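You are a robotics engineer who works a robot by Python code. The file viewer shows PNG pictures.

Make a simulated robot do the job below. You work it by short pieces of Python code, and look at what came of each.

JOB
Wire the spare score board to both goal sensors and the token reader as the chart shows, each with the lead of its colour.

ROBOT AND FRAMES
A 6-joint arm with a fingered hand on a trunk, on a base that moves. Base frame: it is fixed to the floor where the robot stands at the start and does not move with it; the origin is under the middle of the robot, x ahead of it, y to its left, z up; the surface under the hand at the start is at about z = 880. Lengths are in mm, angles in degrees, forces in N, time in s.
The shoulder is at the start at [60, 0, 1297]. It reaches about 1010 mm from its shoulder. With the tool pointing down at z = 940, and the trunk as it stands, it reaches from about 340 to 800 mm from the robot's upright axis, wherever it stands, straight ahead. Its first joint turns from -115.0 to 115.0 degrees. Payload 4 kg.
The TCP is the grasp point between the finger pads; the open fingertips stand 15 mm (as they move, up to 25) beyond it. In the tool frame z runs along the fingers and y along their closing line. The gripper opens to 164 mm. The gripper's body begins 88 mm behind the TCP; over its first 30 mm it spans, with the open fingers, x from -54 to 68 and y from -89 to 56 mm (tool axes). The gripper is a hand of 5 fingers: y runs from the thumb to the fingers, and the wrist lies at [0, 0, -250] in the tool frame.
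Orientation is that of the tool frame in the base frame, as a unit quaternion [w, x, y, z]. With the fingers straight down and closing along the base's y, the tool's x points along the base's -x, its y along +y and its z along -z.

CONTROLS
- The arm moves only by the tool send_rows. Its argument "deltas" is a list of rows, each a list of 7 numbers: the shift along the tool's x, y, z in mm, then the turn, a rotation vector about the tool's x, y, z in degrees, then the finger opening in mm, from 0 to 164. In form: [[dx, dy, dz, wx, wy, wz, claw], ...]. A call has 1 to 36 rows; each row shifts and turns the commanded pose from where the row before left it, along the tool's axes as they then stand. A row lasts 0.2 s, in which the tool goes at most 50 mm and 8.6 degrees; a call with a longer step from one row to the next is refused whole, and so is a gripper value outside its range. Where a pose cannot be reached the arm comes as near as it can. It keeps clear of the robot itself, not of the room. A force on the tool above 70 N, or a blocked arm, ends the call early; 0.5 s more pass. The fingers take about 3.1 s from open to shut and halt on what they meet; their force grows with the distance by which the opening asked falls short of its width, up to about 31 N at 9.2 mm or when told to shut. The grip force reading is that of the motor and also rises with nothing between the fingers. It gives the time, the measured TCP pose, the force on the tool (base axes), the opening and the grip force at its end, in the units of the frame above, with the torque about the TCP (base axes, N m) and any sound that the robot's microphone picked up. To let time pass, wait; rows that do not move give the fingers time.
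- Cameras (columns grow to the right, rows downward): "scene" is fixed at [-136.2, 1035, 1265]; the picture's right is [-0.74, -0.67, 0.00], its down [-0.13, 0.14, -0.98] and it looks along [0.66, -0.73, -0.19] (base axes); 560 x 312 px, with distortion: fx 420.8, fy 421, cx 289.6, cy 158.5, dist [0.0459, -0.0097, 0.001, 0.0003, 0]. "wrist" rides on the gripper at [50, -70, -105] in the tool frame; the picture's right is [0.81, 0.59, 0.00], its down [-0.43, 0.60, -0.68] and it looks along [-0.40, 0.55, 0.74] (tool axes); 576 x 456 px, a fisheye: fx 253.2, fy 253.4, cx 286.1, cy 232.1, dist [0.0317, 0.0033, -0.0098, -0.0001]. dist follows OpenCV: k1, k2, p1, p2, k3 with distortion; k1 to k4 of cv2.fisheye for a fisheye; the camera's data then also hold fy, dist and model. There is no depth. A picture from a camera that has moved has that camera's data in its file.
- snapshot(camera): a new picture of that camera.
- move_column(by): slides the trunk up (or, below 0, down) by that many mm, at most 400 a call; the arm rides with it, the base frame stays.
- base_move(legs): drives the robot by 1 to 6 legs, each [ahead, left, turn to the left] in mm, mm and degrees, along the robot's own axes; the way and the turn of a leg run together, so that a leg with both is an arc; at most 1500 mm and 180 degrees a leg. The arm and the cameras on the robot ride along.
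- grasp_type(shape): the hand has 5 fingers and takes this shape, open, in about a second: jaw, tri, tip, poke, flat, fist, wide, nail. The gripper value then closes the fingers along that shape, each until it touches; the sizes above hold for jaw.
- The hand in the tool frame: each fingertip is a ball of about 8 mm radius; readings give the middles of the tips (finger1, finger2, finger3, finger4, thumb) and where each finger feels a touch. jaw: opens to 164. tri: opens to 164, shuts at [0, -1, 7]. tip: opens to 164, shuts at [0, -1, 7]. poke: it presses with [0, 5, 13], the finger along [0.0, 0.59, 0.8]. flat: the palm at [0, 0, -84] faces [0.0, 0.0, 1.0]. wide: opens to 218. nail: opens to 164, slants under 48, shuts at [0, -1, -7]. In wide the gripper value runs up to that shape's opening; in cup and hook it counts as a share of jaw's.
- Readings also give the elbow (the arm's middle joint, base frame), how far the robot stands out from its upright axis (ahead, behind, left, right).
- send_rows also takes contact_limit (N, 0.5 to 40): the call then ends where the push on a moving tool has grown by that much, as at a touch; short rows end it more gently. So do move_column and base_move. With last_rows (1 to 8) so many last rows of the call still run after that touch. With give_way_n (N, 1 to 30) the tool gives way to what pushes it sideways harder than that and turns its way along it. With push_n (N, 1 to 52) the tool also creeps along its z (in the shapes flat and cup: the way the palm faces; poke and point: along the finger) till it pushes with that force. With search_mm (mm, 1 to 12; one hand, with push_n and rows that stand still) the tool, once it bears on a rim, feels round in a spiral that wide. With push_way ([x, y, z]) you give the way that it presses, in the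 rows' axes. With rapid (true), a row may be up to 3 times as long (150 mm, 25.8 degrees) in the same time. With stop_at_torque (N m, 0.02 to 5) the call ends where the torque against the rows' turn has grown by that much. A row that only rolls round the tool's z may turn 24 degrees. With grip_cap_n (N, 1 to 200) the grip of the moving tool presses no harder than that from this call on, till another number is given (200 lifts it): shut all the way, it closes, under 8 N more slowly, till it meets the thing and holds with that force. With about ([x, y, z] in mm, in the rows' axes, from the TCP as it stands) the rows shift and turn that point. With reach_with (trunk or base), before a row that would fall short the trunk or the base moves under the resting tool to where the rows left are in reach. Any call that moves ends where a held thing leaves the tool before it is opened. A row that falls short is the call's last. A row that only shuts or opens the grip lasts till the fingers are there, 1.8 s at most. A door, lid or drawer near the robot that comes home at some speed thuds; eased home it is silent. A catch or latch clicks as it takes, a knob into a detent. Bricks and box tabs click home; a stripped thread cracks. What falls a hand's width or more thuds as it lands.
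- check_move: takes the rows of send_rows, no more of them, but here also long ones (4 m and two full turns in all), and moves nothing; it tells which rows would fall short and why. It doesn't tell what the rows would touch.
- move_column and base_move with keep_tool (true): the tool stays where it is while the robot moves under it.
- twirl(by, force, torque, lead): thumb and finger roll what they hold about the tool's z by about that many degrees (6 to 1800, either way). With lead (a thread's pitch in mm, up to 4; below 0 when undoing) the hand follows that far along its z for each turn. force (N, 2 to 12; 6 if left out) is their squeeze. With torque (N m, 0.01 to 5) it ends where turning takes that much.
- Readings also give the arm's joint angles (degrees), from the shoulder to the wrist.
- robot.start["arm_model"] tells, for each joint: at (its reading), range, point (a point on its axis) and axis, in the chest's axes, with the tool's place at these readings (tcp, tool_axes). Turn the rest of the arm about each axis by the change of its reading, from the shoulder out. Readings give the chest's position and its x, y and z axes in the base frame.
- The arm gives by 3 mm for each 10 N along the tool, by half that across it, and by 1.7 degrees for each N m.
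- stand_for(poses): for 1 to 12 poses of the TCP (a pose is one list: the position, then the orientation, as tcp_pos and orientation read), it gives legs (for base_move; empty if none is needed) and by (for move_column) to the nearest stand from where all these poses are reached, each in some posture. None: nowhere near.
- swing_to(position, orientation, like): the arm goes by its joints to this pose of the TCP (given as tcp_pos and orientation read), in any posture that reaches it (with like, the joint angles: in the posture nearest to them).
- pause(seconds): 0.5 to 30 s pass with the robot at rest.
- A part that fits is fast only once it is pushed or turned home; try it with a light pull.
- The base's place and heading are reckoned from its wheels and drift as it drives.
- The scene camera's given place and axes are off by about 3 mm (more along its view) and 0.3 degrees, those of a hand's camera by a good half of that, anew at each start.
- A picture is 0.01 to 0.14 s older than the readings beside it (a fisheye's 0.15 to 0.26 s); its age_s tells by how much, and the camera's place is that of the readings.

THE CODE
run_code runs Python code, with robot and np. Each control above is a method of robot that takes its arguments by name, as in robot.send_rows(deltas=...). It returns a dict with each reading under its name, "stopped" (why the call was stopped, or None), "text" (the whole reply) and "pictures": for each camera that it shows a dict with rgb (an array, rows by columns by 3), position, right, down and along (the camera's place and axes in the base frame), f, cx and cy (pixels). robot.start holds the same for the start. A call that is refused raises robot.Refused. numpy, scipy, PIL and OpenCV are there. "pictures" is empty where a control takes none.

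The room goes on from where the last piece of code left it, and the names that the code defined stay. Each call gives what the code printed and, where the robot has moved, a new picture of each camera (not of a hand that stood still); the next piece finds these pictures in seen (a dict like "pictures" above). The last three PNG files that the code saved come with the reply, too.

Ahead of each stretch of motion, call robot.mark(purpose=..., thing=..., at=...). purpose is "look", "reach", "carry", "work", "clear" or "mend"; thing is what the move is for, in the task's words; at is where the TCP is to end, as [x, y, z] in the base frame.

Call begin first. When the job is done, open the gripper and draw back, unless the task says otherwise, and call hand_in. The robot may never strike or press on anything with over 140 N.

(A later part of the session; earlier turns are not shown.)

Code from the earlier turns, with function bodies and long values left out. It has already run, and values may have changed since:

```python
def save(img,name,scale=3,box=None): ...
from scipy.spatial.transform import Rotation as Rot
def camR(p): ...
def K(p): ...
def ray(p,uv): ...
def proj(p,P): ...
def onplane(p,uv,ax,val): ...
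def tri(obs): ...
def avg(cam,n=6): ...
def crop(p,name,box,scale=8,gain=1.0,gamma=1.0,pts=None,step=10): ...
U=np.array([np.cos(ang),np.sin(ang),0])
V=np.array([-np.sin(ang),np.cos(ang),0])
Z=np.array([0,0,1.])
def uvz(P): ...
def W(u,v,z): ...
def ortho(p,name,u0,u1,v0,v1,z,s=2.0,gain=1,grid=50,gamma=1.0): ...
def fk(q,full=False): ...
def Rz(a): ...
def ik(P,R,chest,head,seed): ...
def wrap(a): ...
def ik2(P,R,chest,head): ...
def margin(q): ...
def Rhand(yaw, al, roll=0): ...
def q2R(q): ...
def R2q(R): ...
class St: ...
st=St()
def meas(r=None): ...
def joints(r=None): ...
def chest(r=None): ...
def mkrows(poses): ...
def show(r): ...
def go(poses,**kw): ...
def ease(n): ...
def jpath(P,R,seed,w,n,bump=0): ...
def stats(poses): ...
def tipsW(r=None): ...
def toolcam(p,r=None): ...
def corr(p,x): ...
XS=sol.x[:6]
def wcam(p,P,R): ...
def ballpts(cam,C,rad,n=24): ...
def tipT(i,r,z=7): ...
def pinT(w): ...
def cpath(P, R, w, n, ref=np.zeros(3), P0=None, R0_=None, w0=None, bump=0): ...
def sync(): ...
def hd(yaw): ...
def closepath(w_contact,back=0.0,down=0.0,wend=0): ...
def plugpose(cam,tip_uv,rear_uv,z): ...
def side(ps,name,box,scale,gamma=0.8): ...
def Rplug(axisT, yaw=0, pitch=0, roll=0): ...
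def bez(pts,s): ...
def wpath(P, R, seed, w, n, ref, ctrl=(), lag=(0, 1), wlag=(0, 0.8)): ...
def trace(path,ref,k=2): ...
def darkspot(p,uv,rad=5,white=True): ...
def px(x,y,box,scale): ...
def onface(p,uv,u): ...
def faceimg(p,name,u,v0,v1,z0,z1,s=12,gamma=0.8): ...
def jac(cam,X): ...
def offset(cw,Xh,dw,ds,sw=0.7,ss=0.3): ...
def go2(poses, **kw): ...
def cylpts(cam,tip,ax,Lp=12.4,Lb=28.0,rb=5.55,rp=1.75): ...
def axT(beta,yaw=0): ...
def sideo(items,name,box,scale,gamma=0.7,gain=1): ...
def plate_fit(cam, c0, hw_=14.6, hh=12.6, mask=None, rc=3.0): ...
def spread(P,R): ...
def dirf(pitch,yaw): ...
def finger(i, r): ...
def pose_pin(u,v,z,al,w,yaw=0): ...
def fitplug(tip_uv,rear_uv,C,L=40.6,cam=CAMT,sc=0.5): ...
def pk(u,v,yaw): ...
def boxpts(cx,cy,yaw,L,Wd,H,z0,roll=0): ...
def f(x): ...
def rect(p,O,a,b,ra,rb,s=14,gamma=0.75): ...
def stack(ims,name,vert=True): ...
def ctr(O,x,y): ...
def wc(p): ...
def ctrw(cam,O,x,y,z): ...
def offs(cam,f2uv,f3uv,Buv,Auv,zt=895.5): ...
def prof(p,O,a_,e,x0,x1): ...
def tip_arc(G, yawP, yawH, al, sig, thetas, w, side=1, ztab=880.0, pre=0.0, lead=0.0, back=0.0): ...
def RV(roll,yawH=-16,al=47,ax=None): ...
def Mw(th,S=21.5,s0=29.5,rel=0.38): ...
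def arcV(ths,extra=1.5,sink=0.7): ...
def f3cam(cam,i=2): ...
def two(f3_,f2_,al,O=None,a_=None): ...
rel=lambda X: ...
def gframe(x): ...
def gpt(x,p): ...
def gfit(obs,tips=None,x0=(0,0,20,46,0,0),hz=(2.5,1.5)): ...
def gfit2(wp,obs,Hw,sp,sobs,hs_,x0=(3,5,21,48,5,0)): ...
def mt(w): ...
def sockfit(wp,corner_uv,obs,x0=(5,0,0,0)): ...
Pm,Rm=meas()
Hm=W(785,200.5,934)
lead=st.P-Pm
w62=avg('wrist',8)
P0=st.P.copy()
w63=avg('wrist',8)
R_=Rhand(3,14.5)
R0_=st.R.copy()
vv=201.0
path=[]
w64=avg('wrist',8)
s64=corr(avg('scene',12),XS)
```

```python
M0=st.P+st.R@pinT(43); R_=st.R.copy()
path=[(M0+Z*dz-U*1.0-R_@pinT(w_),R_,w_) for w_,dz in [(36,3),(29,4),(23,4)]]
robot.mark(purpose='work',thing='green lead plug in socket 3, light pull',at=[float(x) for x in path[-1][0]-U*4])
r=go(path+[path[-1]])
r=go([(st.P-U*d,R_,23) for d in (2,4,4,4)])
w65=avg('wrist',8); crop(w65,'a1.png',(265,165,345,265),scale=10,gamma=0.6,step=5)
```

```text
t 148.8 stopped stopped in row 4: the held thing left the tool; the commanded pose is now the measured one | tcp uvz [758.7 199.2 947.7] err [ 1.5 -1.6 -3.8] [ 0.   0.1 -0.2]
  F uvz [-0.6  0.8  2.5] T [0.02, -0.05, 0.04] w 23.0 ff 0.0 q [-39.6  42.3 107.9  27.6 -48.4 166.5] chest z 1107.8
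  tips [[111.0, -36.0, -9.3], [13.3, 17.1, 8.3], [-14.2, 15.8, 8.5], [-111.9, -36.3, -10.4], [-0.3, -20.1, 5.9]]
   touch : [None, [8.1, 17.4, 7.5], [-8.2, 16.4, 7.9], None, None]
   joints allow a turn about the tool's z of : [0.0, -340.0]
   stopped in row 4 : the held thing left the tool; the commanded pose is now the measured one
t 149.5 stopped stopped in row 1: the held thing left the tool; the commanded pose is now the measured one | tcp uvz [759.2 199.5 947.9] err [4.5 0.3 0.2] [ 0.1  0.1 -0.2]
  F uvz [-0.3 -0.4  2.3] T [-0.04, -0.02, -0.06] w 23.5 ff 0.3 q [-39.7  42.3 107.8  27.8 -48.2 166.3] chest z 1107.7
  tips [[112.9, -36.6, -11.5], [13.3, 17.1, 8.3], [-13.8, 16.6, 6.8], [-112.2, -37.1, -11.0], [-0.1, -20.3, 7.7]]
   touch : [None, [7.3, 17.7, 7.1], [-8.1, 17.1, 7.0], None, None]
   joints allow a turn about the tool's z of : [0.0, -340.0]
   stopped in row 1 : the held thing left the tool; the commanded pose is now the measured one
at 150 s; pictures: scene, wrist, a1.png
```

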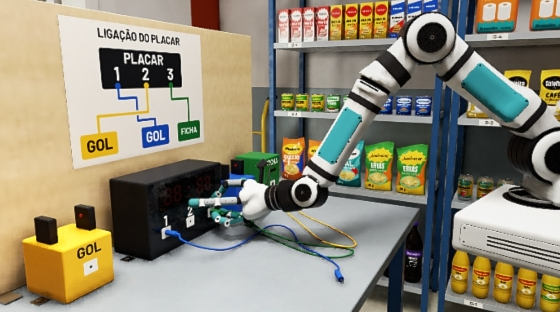

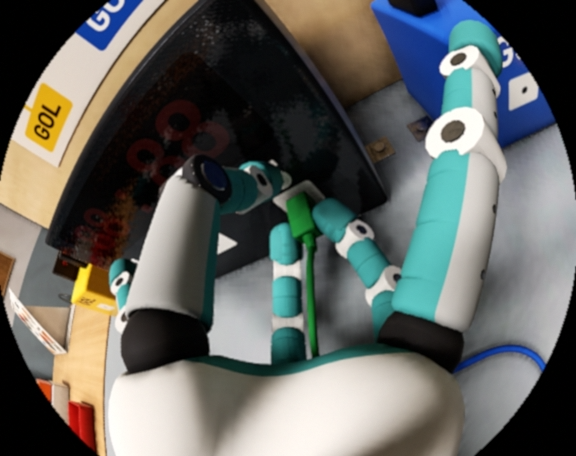

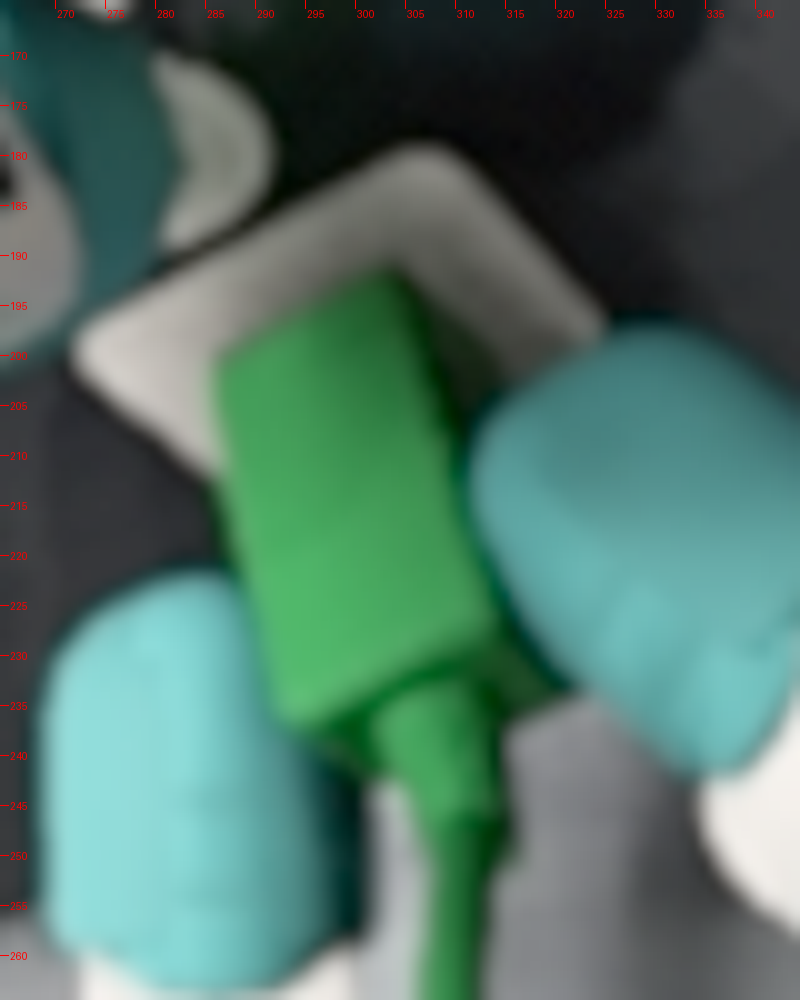

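```python
st.w=23; R_=st.R.copy()
r=go([(st.P-U*d,R_,23) for d in (2,4,4,4)])
w65=avg('wrist',8); crop(w65,'a1.png',(265,165,345,265),scale=10,gamma=0.6,step=5)
```

```text
t 150.8 stopped None | tcp uvz [757.9 201.  948.1] err [2.8 1.5 0.2] [ 0.1 -0.4 -0.1]
  F uvz [6.5 0.2 0.6] T [0.05, -0.14, -0.01] w 23.4 ff 0.1 q [-39.8  42.1 108.3  27.7 -48.9 166.5] chest z 1108.7
  tips [[112.9, -36.6, -11.5], [13.3, 17.1, 8.3], [-13.1, 16.9, 8.1], [-112.2, -37.1, -11.0], [-0.1, -20.3, 7.7]]
   mean force : [6.21, 1.5, 0.67]
   touch : [None, [7.5, 17.0, 8.3], [-8.2, 17.7, 6.5], None, None]
   joints allow a turn about the tool's z of : [0.0, -340.0]
at 151 s; pictures: scene, wrist, a1.png
```

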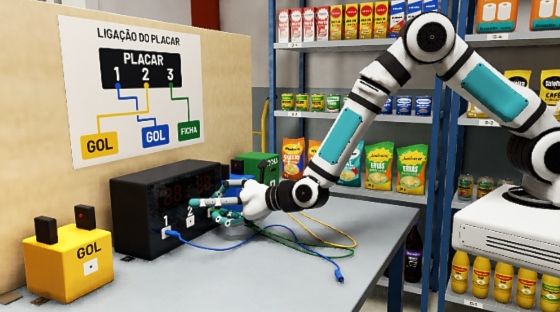

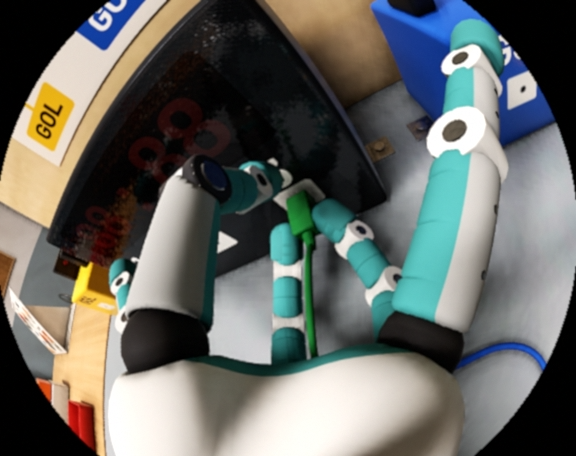

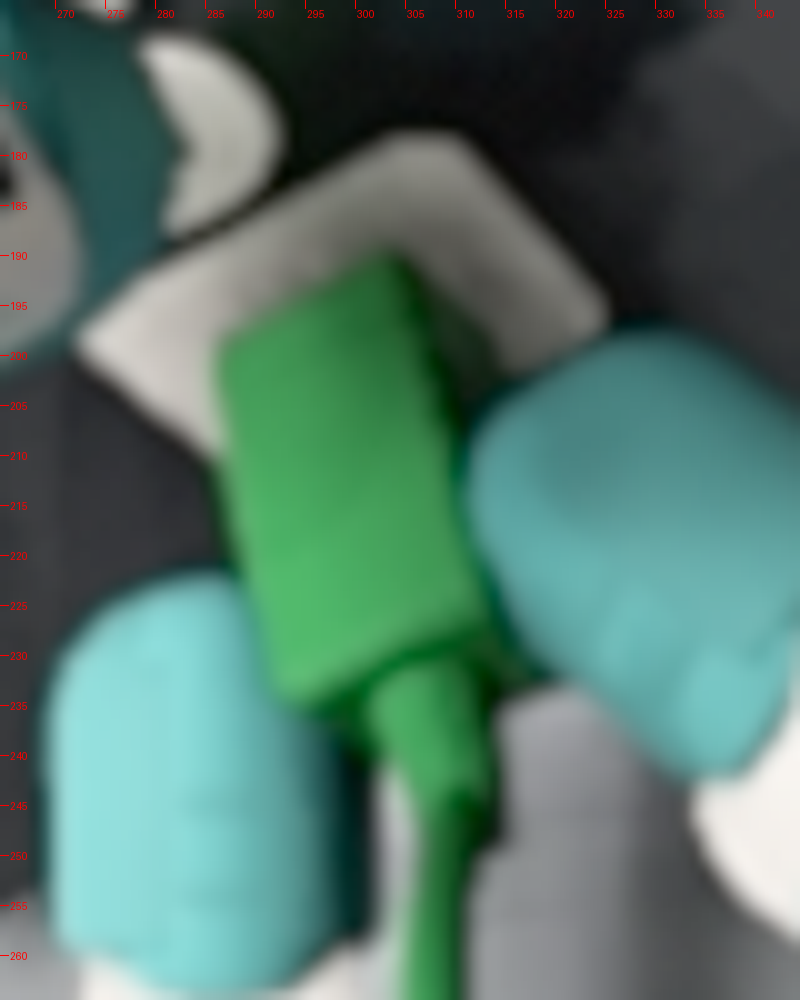

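```python
M0=st.P+st.R@pinT(23); R_=st.R.copy()
path=[(M0+U*du+Z*dz-R_@pinT(w_),R_,w_) for w_,du,dz in [(30,1,0),(39,-4,0),(46,-12,3)]]
robot.mark(purpose='clear',thing='green lead plug in socket 3',at=[float(x) for x in path[-1][0]])
r=go(path); st.w=46
A=st.P+st.R@pinT(46); B=W(657,-73,926); R1=Rhand(-38,44); R0_=st.R.copy(); rv=Rot.from_matrix(R1@R0_.T).as_rotvec(); path=[]
for s_ in ease(15):
    R_=Rot.from_rotvec(rv*s_).as_matrix()@R0_
    path.append((bez([A,A-U*75+Z*85,B-U*15+V*90+Z*75,B],s_)-R_@pinT(44),R_,44))
stats(path); trace(path,pinT(44),1)
print(robot.check_move(deltas=mkrows(path))['text'][:60])
robot.mark(purpose='reach',thing='yellow lead plug',at=[float(x) for x in pose_pin(681,-92,889,44,40,-38)[0]])
r=go(path)
w66=avg('wrist',8); ortho(w66,'a1.png',620,800,-180,20,885.5,s=5,grid=20)
s66=corr(avg('scene',8),XS); ortho(s66,'a2.png',340,820,-240,640,881,s=1.3)
```

```text
t 152.7 stopped None | tcp uvz [745.8 200.4 958.5] err [ 0.3  0.9 -1.4] [-0.1 -0.1 -0.1]
  F uvz [-0.   0.2 -0.9] T [-0.03, 0.01, -0.01] w 46.3 ff 0.1 q [-40.2  39.8 110.7  28.3 -48.7 166.3] chest z 1107.0
  tips [[112.9, -36.6, -11.5], [19.0, 25.8, 7.2], [-17.7, 24.4, 6.5], [-112.2, -37.1, -11.0], [0.3, -31.7, 6.8]]
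   joints allow a turn about the tool's z of : [0.0, -330.0]
n 15 max step 34.7 4.4
[743. 200. 937.] dip 15.0 yaw 2.0 roll -0.0 f1 [ 746.   86. 1000.] f4 [ 737.  312. 1001.] 44
[736. 198. 945.] dip 16.0 yaw 1.0 roll -1.0 f1 [ 737.   85. 1008.] f4 [ 733.  311. 1010.] 44
[724. 194. 958.] dip 18.0 yaw -1.0 roll -1.0 f1 [ 722.   79. 1019.] f4 [ 728.  306. 1023.] 44
[708. 182. 971.] dip 20.0 yaw -4.0 roll -2.0 f1 [ 703.   67. 1031.] f4 [ 722.  292. 1038.] 44
[694. 163. 982.] dip 23.0 yaw -7.0 roll -2.0 f1 [ 684.   48. 1041.] f4 [ 717.  272. 1049.] 44
[682. 140. 988.] dip 25.0 yaw -11.0 roll -3.0 f1 [ 667.   24. 1046.] f4 [ 715.  245. 1056.] 44
[672. 112. 990.] dip 28.0 yaw -14.0 roll -3.0 f1 [ 653.   -3. 1047.] f4 [ 714.  214. 1058.] 44
[664.  82. 989.] dip 31.0 yaw -18.0 roll -3.0 f1 [ 640.  -33. 1045.] f4 [ 715.  180. 1056.] 44
[658.  50. 983.] dip 33.0 yaw -21.0 roll -3.0 f1 [ 630.  -64. 1039.] f4 [ 719.  144. 1049.] 44
[655.  18. 974.] dip 36.0 yaw -25.0 roll -2.0 f1 [ 622.  -95. 1030.] f4 [ 724.  107. 1039.] 44
[653. -14. 962.] dip 39.0 yaw -29.0 roll -2.0 f1 [ 616. -125. 1018.] f4 [ 730.   70. 1024.] 44
[654. -41. 948.] dip 41.0 yaw -33.0 roll -1.0 f1 [ 612. -151. 1004.] f4 [ 738.   37. 1008.] 44
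[655. -60. 936.] dip 43.0 yaw -36.0 roll -0.0 f1 [ 611. -168.  992.] f4 [744.  15. 994.] 44
[656. -70. 929.] dip 44.0 yaw -37.0 roll -0.0 f1 [ 611. -177.  985.] f4 [748.   2. 985.] 44
[657. -73. 926.] dip 44.0 yaw -38.0 roll 0.0 f1 [ 611. -180.  982.] f4 [750.  -2. 982.] 44
every row is in reach
fingertips at the last pose, as now be
t 156.1 stopped None | tcp uvz [665.7 -78.1 947.4] err [-0.6  2.2 -0.9] [-0.   0.   0.2]
  F uvz [-0.5 -0.3  0.3] T [-0.02, 0.0, 0.03] w 44.1 ff 0.0 q [-21.5  24.6 116.5  93.5 -29.8 119.5] chest z 1108.2
  tips [[110.5, -36.0, -9.1], [18.1, 23.8, 7.1], [-17.9, 24.6, 5.6], [-113.4, -37.3, -11.1], [0.0, -29.7, 6.0]]
   joints allow a turn about the tool's z of : [50.0, -290.0]
at 156 s; pictures: scene, wrist, a1.png, a2.png
```

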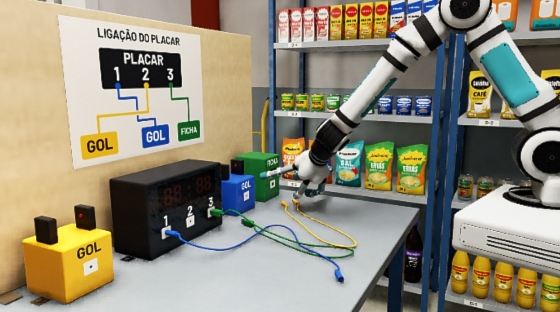

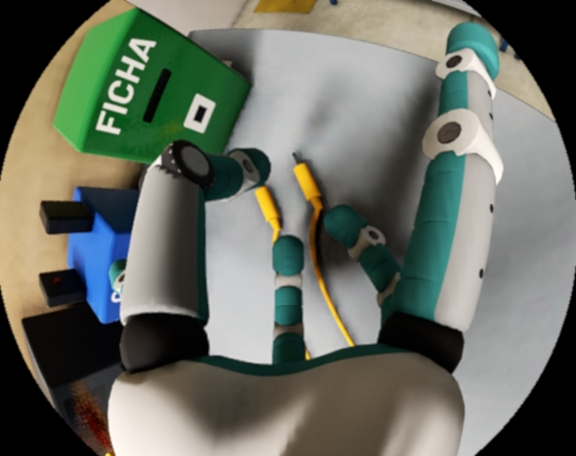

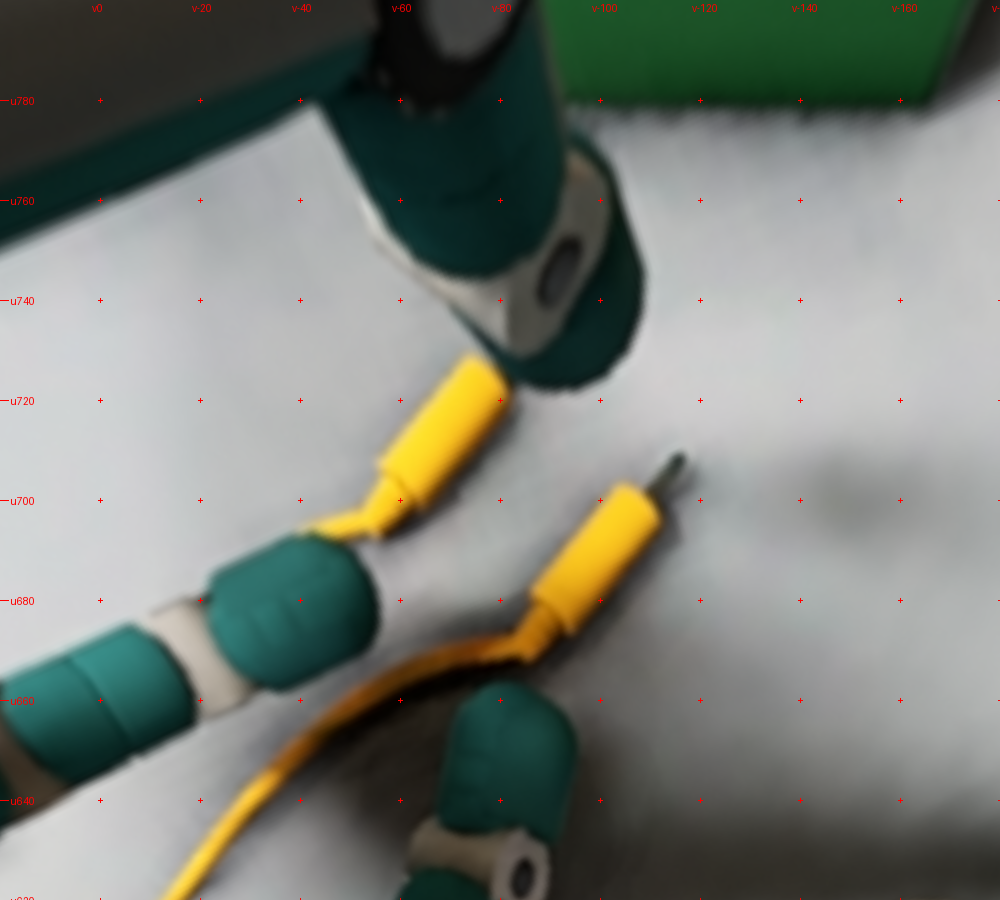

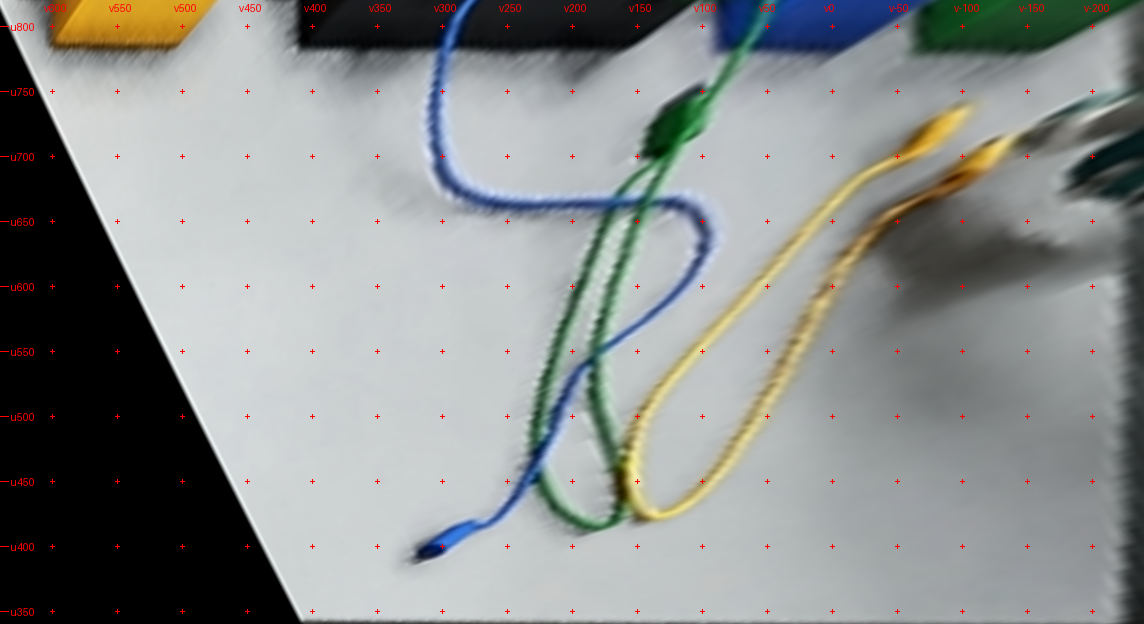

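```python
crop(w66,'t.png',(280,140,345,225),scale=10,gamma=0.8,step=5)
def camoffs(cam):
    T_=tipsW(); return onplane(cam,[proj(cam,T_[2])[0]+np.array([1.6,0.3])],2,T_[2][2])[0]-T_[2]
co=camoffs(w66); print(uvz(co).round(1))
yawP=-39; aP=hd(yawP); bP=np.cross(Z,aP)
Gp=W(677.5,-90.5,889)+aP*3.0-co+(st.P-meas()[0])*np.array([1,1,0])*0.5
print(uvz(Gp).round(1))
R1=Rhand(yawP,44.5); A=st.P+st.R@pinT(44); B=Gp+Z*6; path=[]
for s_ in ease(6):
    path.append((bez([A,B+Z*20-aP*4,B],s_)-R1@pinT(42),R1,42))
r=go(path)
w67=avg('wrist',8); crop(w67,'a1.png',(255,160,365,280),scale=8,gamma=0.7,step=5,pts=np.vstack([f3cam(w67)+[1.6,.3],f3cam(w67,1)+[1.6,.3]]))
print([uvz(t).round(1) for t in tipsW()])
```

```text
[-1.1 -0.4  0. ]
[681.2 -93.1 889. ]
t 158.2 stopped None | tcp uvz [690.2 -97.7 914. ] err [ 0.1  2.7 -2.6] [ 0.1 -0.   0.1]
  F uvz [ 0.3  0.2 -0.1] T [0.02, 0.01, 0.03] w 42.0 ff 0.1 q [-19.   31.4 111.4  90.  -28.5 122.4] chest z 1108.2
  tips [[113.0, -35.6, -11.1], [17.5, 24.2, 6.0], [-16.6, 22.5, 6.4], [-113.4, -36.4, -10.9], [0.2, -29.3, 5.3]]
   joints allow a turn about the tool's z of : [50.0, -290.0]
[array([ 632.5, -196.4,  946.9]), array([ 669.4, -103.3,  892.5]), array([692. , -77.7, 893.5]), array([775.2, -20.6, 947.9]), array([ 709. , -113.1,  931.2])]
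at 158 s; pictures: scene, wrist, t.png, a1.png
```

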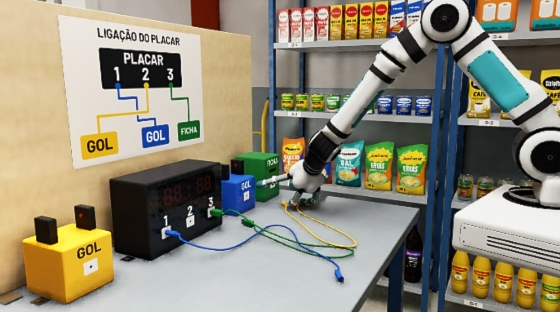

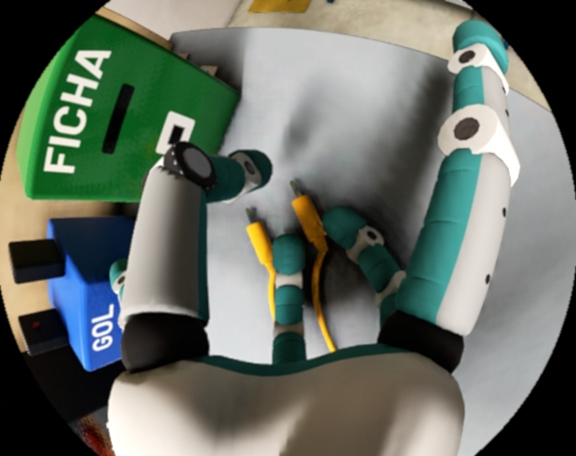

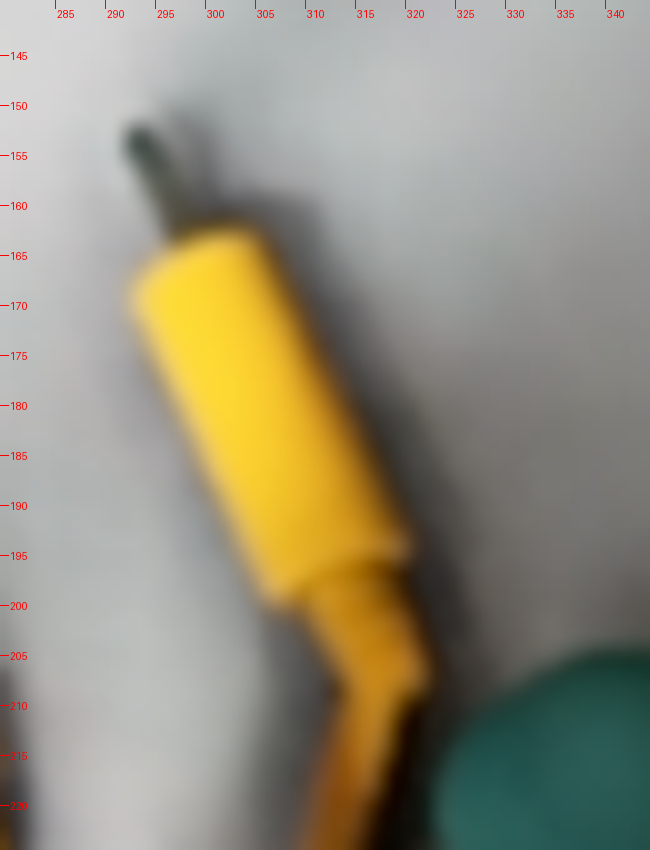

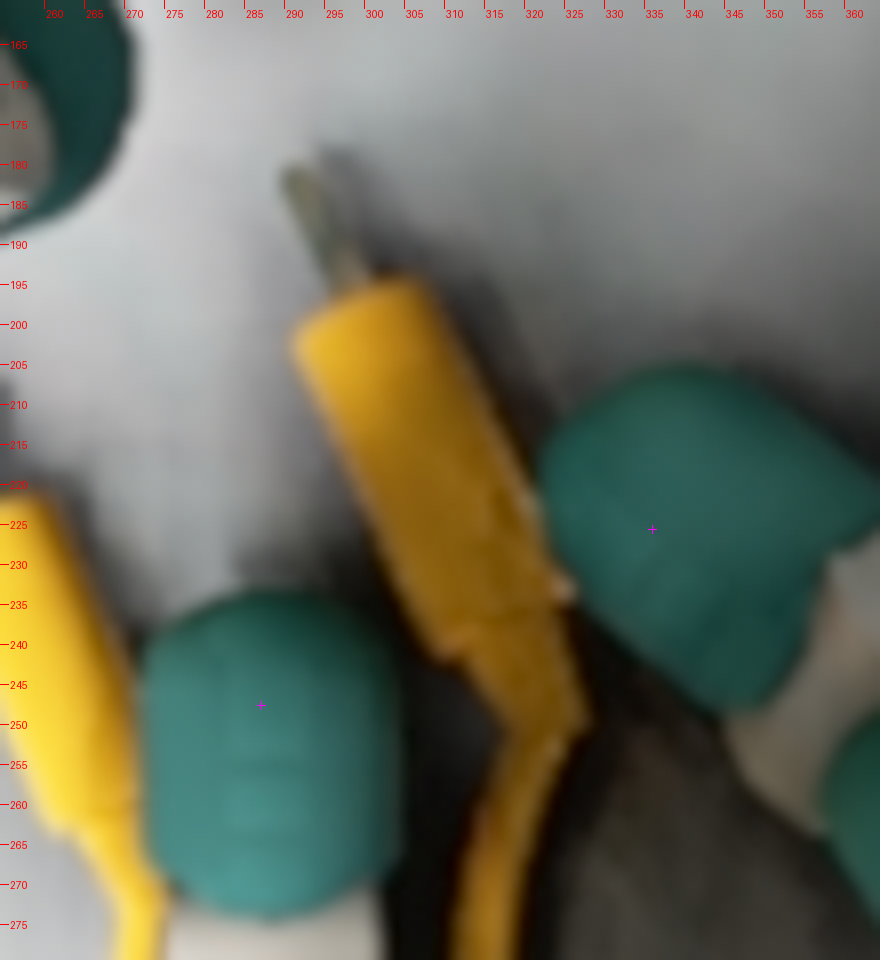

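```python
def pinrel(cam,tip_uv,rear_uv,z=885.3):
    tip,rear,yaw=plugpose(cam,tip_uv,rear_uv,z); a_=hd(yaw); b_=np.cross(Z,a_)
    Pm,Rm=meas(); M=Pm+Rm@pinT(st.w)+camoffs(cam); print('pinch ahead of rear',((M-rear)@a_).round(1),'left',((M-rear)@b_).round(1),'z',M[2].round(1)); return (M-rear)@a_,(M-rear)@b_,yaw
fa,fb,yw=pinrel(w67,(291.3,180.5),(317,237.7))
G0=st.P+st.R@pinT(42); G1=G0+aP*(3.0-fa)-bP*fb
path=[(G0+(G1-G0)*k-Z*d-st.R@pinT(40),st.R,40) for k,d in [(0.7,1),(1,2.2),(1,3.4),(1,4.4),(1,5.4),(1,6.4),(1,7.4),(1,8.4)]]
r=go2(path,contact_limit=2.5)
print([uvz(t).round(1) for t in tipsW()])
w68=avg('wrist',6); crop(w68,'a1.png',(255,160,365,280),scale=8,gamma=0.7,step=5)
```

```text
tip [ 709.2 -117.1  885.3] rear [678.  -90.5 885.3] yaw -40.3 len 41.0
pinch ahead of rear 1.9 left 1.3 z 892.4
t 160.4 stopped stopped in row 8: the force on the tool changed by as much as was asked; the commanded pose now lies on the row's line, as far along as the tool got | tcp uvz [ 689.5 -101.1  909.6] err [-0.2  0.6  1.9] [ 0.1 -0.   0.1]
  F uvz [ 0.5 -0.8  1.8] T [0.0, 0.01, 0.03] w 40.6 ff 0.0 q [-18.9  32.  111.5  88.7 -28.4 123.8] chest z 1108.2
  tips [[113.0, -35.6, -11.1], [16.3, 22.3, 5.3], [-16.4, 22.8, 6.3], [-113.4, -36.4, -10.9], [-0.3, -27.4, 6.1]]
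   touch : [None, [16.0, 27.9, 10.7], [-16.3, 28.5, 11.7], None, None]
   joints allow a turn about the tool's z of : [50.0, -290.0]
   stopped in row 8 : the force on the tool changed by as much as was asked; the commanded pose now lies on the row's line, as far along as the tool got
[array([ 631.8, -199.8,  942.5]), array([ 670. , -106.3,  889.9]), array([690.9, -81.1, 889. ]), array([774.4, -24. , 943.5]), array([ 708. , -115.7,  924.9])]
at 160 s; pictures: scene, wrist, a1.png
```

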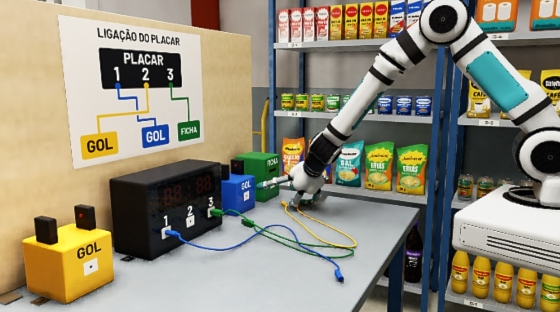

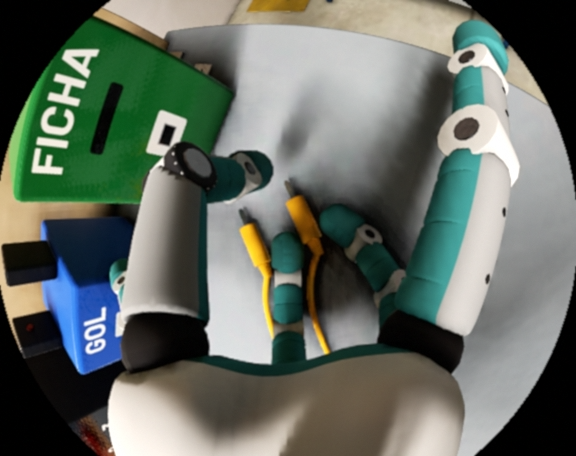

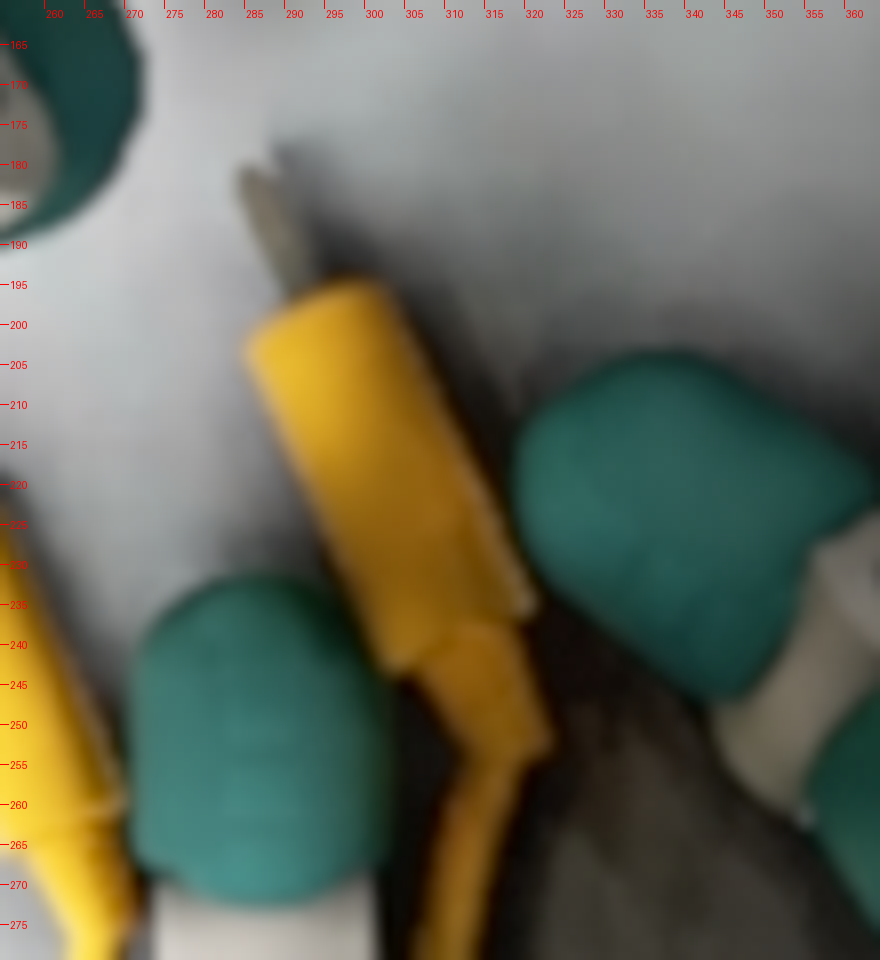

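```python
def closeon(ws=(36,32,28,24,24),dz=0.3):
    G=st.P+st.R@pinT(st.w)+Z*dz
    return go([(G-st.R@pinT(w_),st.R,w_) for w_ in ws],grip_cap_n=6)
r=closeon()
w69=avg('wrist',6); crop(w69,'a1.png',(255,160,365,280),scale=8,gamma=0.7,step=5)
```

```text
t 161.9 stopped None | tcp uvz [686.2 -98.3 905.1] err [ 0.   0.6 -2.8] [ 0.1 -0.   0.1]
  F uvz [-0.8  0.  -0.1] T [-0.03, -0.01, -0.02] w 28.1 ff 5.8 q [-19.1  32.2 112.   87.6 -28.6 125.3] chest z 1108.2
  tips [[106.8, -34.6, -6.4], [12.3, 14.1, 5.2], [-12.3, 13.8, 4.8], [-107.2, -35.4, -6.3], [-0.4, -16.0, 3.5]]
   touch : [None, [6.3, 14.8, 6.3], [-5.6, 15.3, 6.3], None, None]
   joints allow a turn about the tool's z of : [40.0, -300.0]
at 162 s; pictures: scene, wrist, a1.png
```

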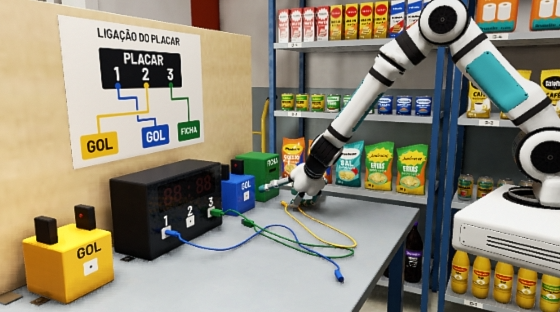

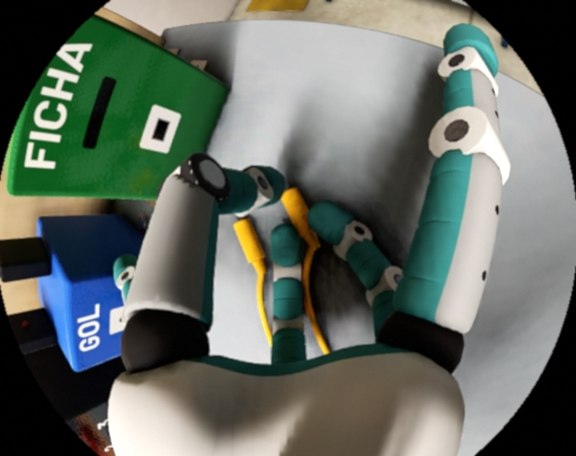

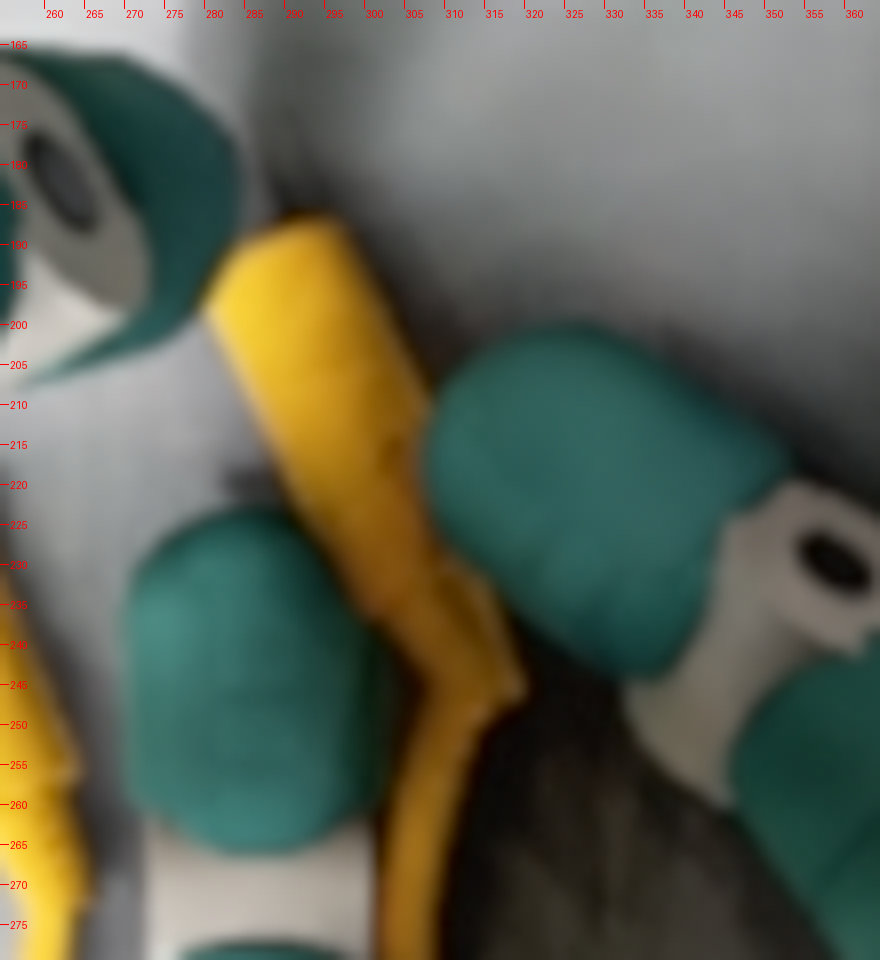

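```python
MT=pinT(24); A=st.P+st.R@MT; B=W(736,281,931); R1=Rhand(0,41); R0_=st.R.copy(); rv=Rot.from_matrix(R1@R0_.T).as_rotvec(); path=[]
for s_ in ease(22):
    t=np.clip((s_-0.05)/0.85,0,1); R_=Rot.from_rotvec(rv*t).as_matrix()@R0_
    path.append((bez([A,A+Z*70-U*12,W(600,60,1010),W(650,300,1020),B-U*45+Z*25,B],s_)-R_@MT,R_,24))
stats(path); trace(path,MT,2)
print(robot.check_move(deltas=mkrows(path))['text'][:60])
robot.mark(purpose='carry',thing='yellow lead plug to socket 2',at=[float(x) for x in path[-1][0]])
r=go(path)
w70=avg('wrist',8); crop(w70,'a1.png',(245,130,345,270),scale=7,gamma=0.7,step=5)
s70=corr(avg('scene',14),XS); crop(s70,'a2.png',(180,208,220,238),scale=24,gamma=0.55,step=2)
```

```text
n 22 max step 41.1 2.8
[680. -94. 899.] dip 45.0 yaw -39.0 roll 0.0 f1 [ 627. -197.  949.] f4 [770. -21. 949.] 24
[673. -83. 921.] dip 44.0 yaw -37.0 roll -0.0 f1 [ 623. -188.  971.] f4 [760.  -8. 971.] 24
[659. -42. 951.] dip 44.0 yaw -32.0 roll -0.0 f1 [ 618. -150. 1001.] f4 [ 739.   41. 1002.] 24
[647.  28. 975.] dip 43.0 yaw -26.0 roll -0.0 f1 [ 617.  -83. 1026.] f4 [ 718.  119. 1027.] 24
[645. 109. 989.] dip 43.0 yaw -21.0 roll -0.0 f1 [ 625.   -6. 1039.] f4 [ 707.  206. 1040.] 24
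[653. 183. 990.] dip 42.0 yaw -15.0 roll -0.0 f1 [ 644.   68. 1041.] f4 [ 705.  286. 1042.] 24
[670. 240. 981.] dip 42.0 yaw -10.0 roll -0.0 f1 [ 672.  124. 1032.] f4 [ 711.  347. 1033.] 24
[693. 272. 963.] dip 41.0 yaw -4.0 roll -0.0 f1 [ 706.  157. 1015.] f4 [ 723.  383. 1015.] 24
[716. 281. 944.] dip 41.0 yaw -0.0 roll -0.0 f1 [738. 168. 996.] f4 [738. 394. 996.] 24
[731. 281. 934.] dip 41.0 yaw -0.0 roll -0.0 f1 [752. 168. 986.] f4 [752. 394. 986.] 24
[736. 281. 931.] dip 41.0 yaw -0.0 roll -0.0 f1 [757. 168. 983.] f4 [757. 394. 983.] 24
every row is in reach
fingertips at the last pose, as now be
t 166.9 stopped None | tcp uvz [743.2 280.6 945.3] err [ 1.9 -0.4 -2.5] [ 0.1 -0.1  0. ]
  F uvz [-0.2  0.1  0.3] T [-0.01, 0.01, -0.02] w 23.8 ff 0.0 q [-46.6  39.1  93.9  94.9 -22.8 106.1] chest z 1108.4
  tips [[113.3, -36.1, -11.7], [11.6, 16.0, 6.2], [-12.3, 17.1, 7.4], [-112.8, -36.6, -11.2], [0.1, -20.2, 7.1]]
   joints allow a turn about the tool's z of : [60.0, -280.0]
at 167 s; pictures: scene, wrist, a1.png, a2.png
```

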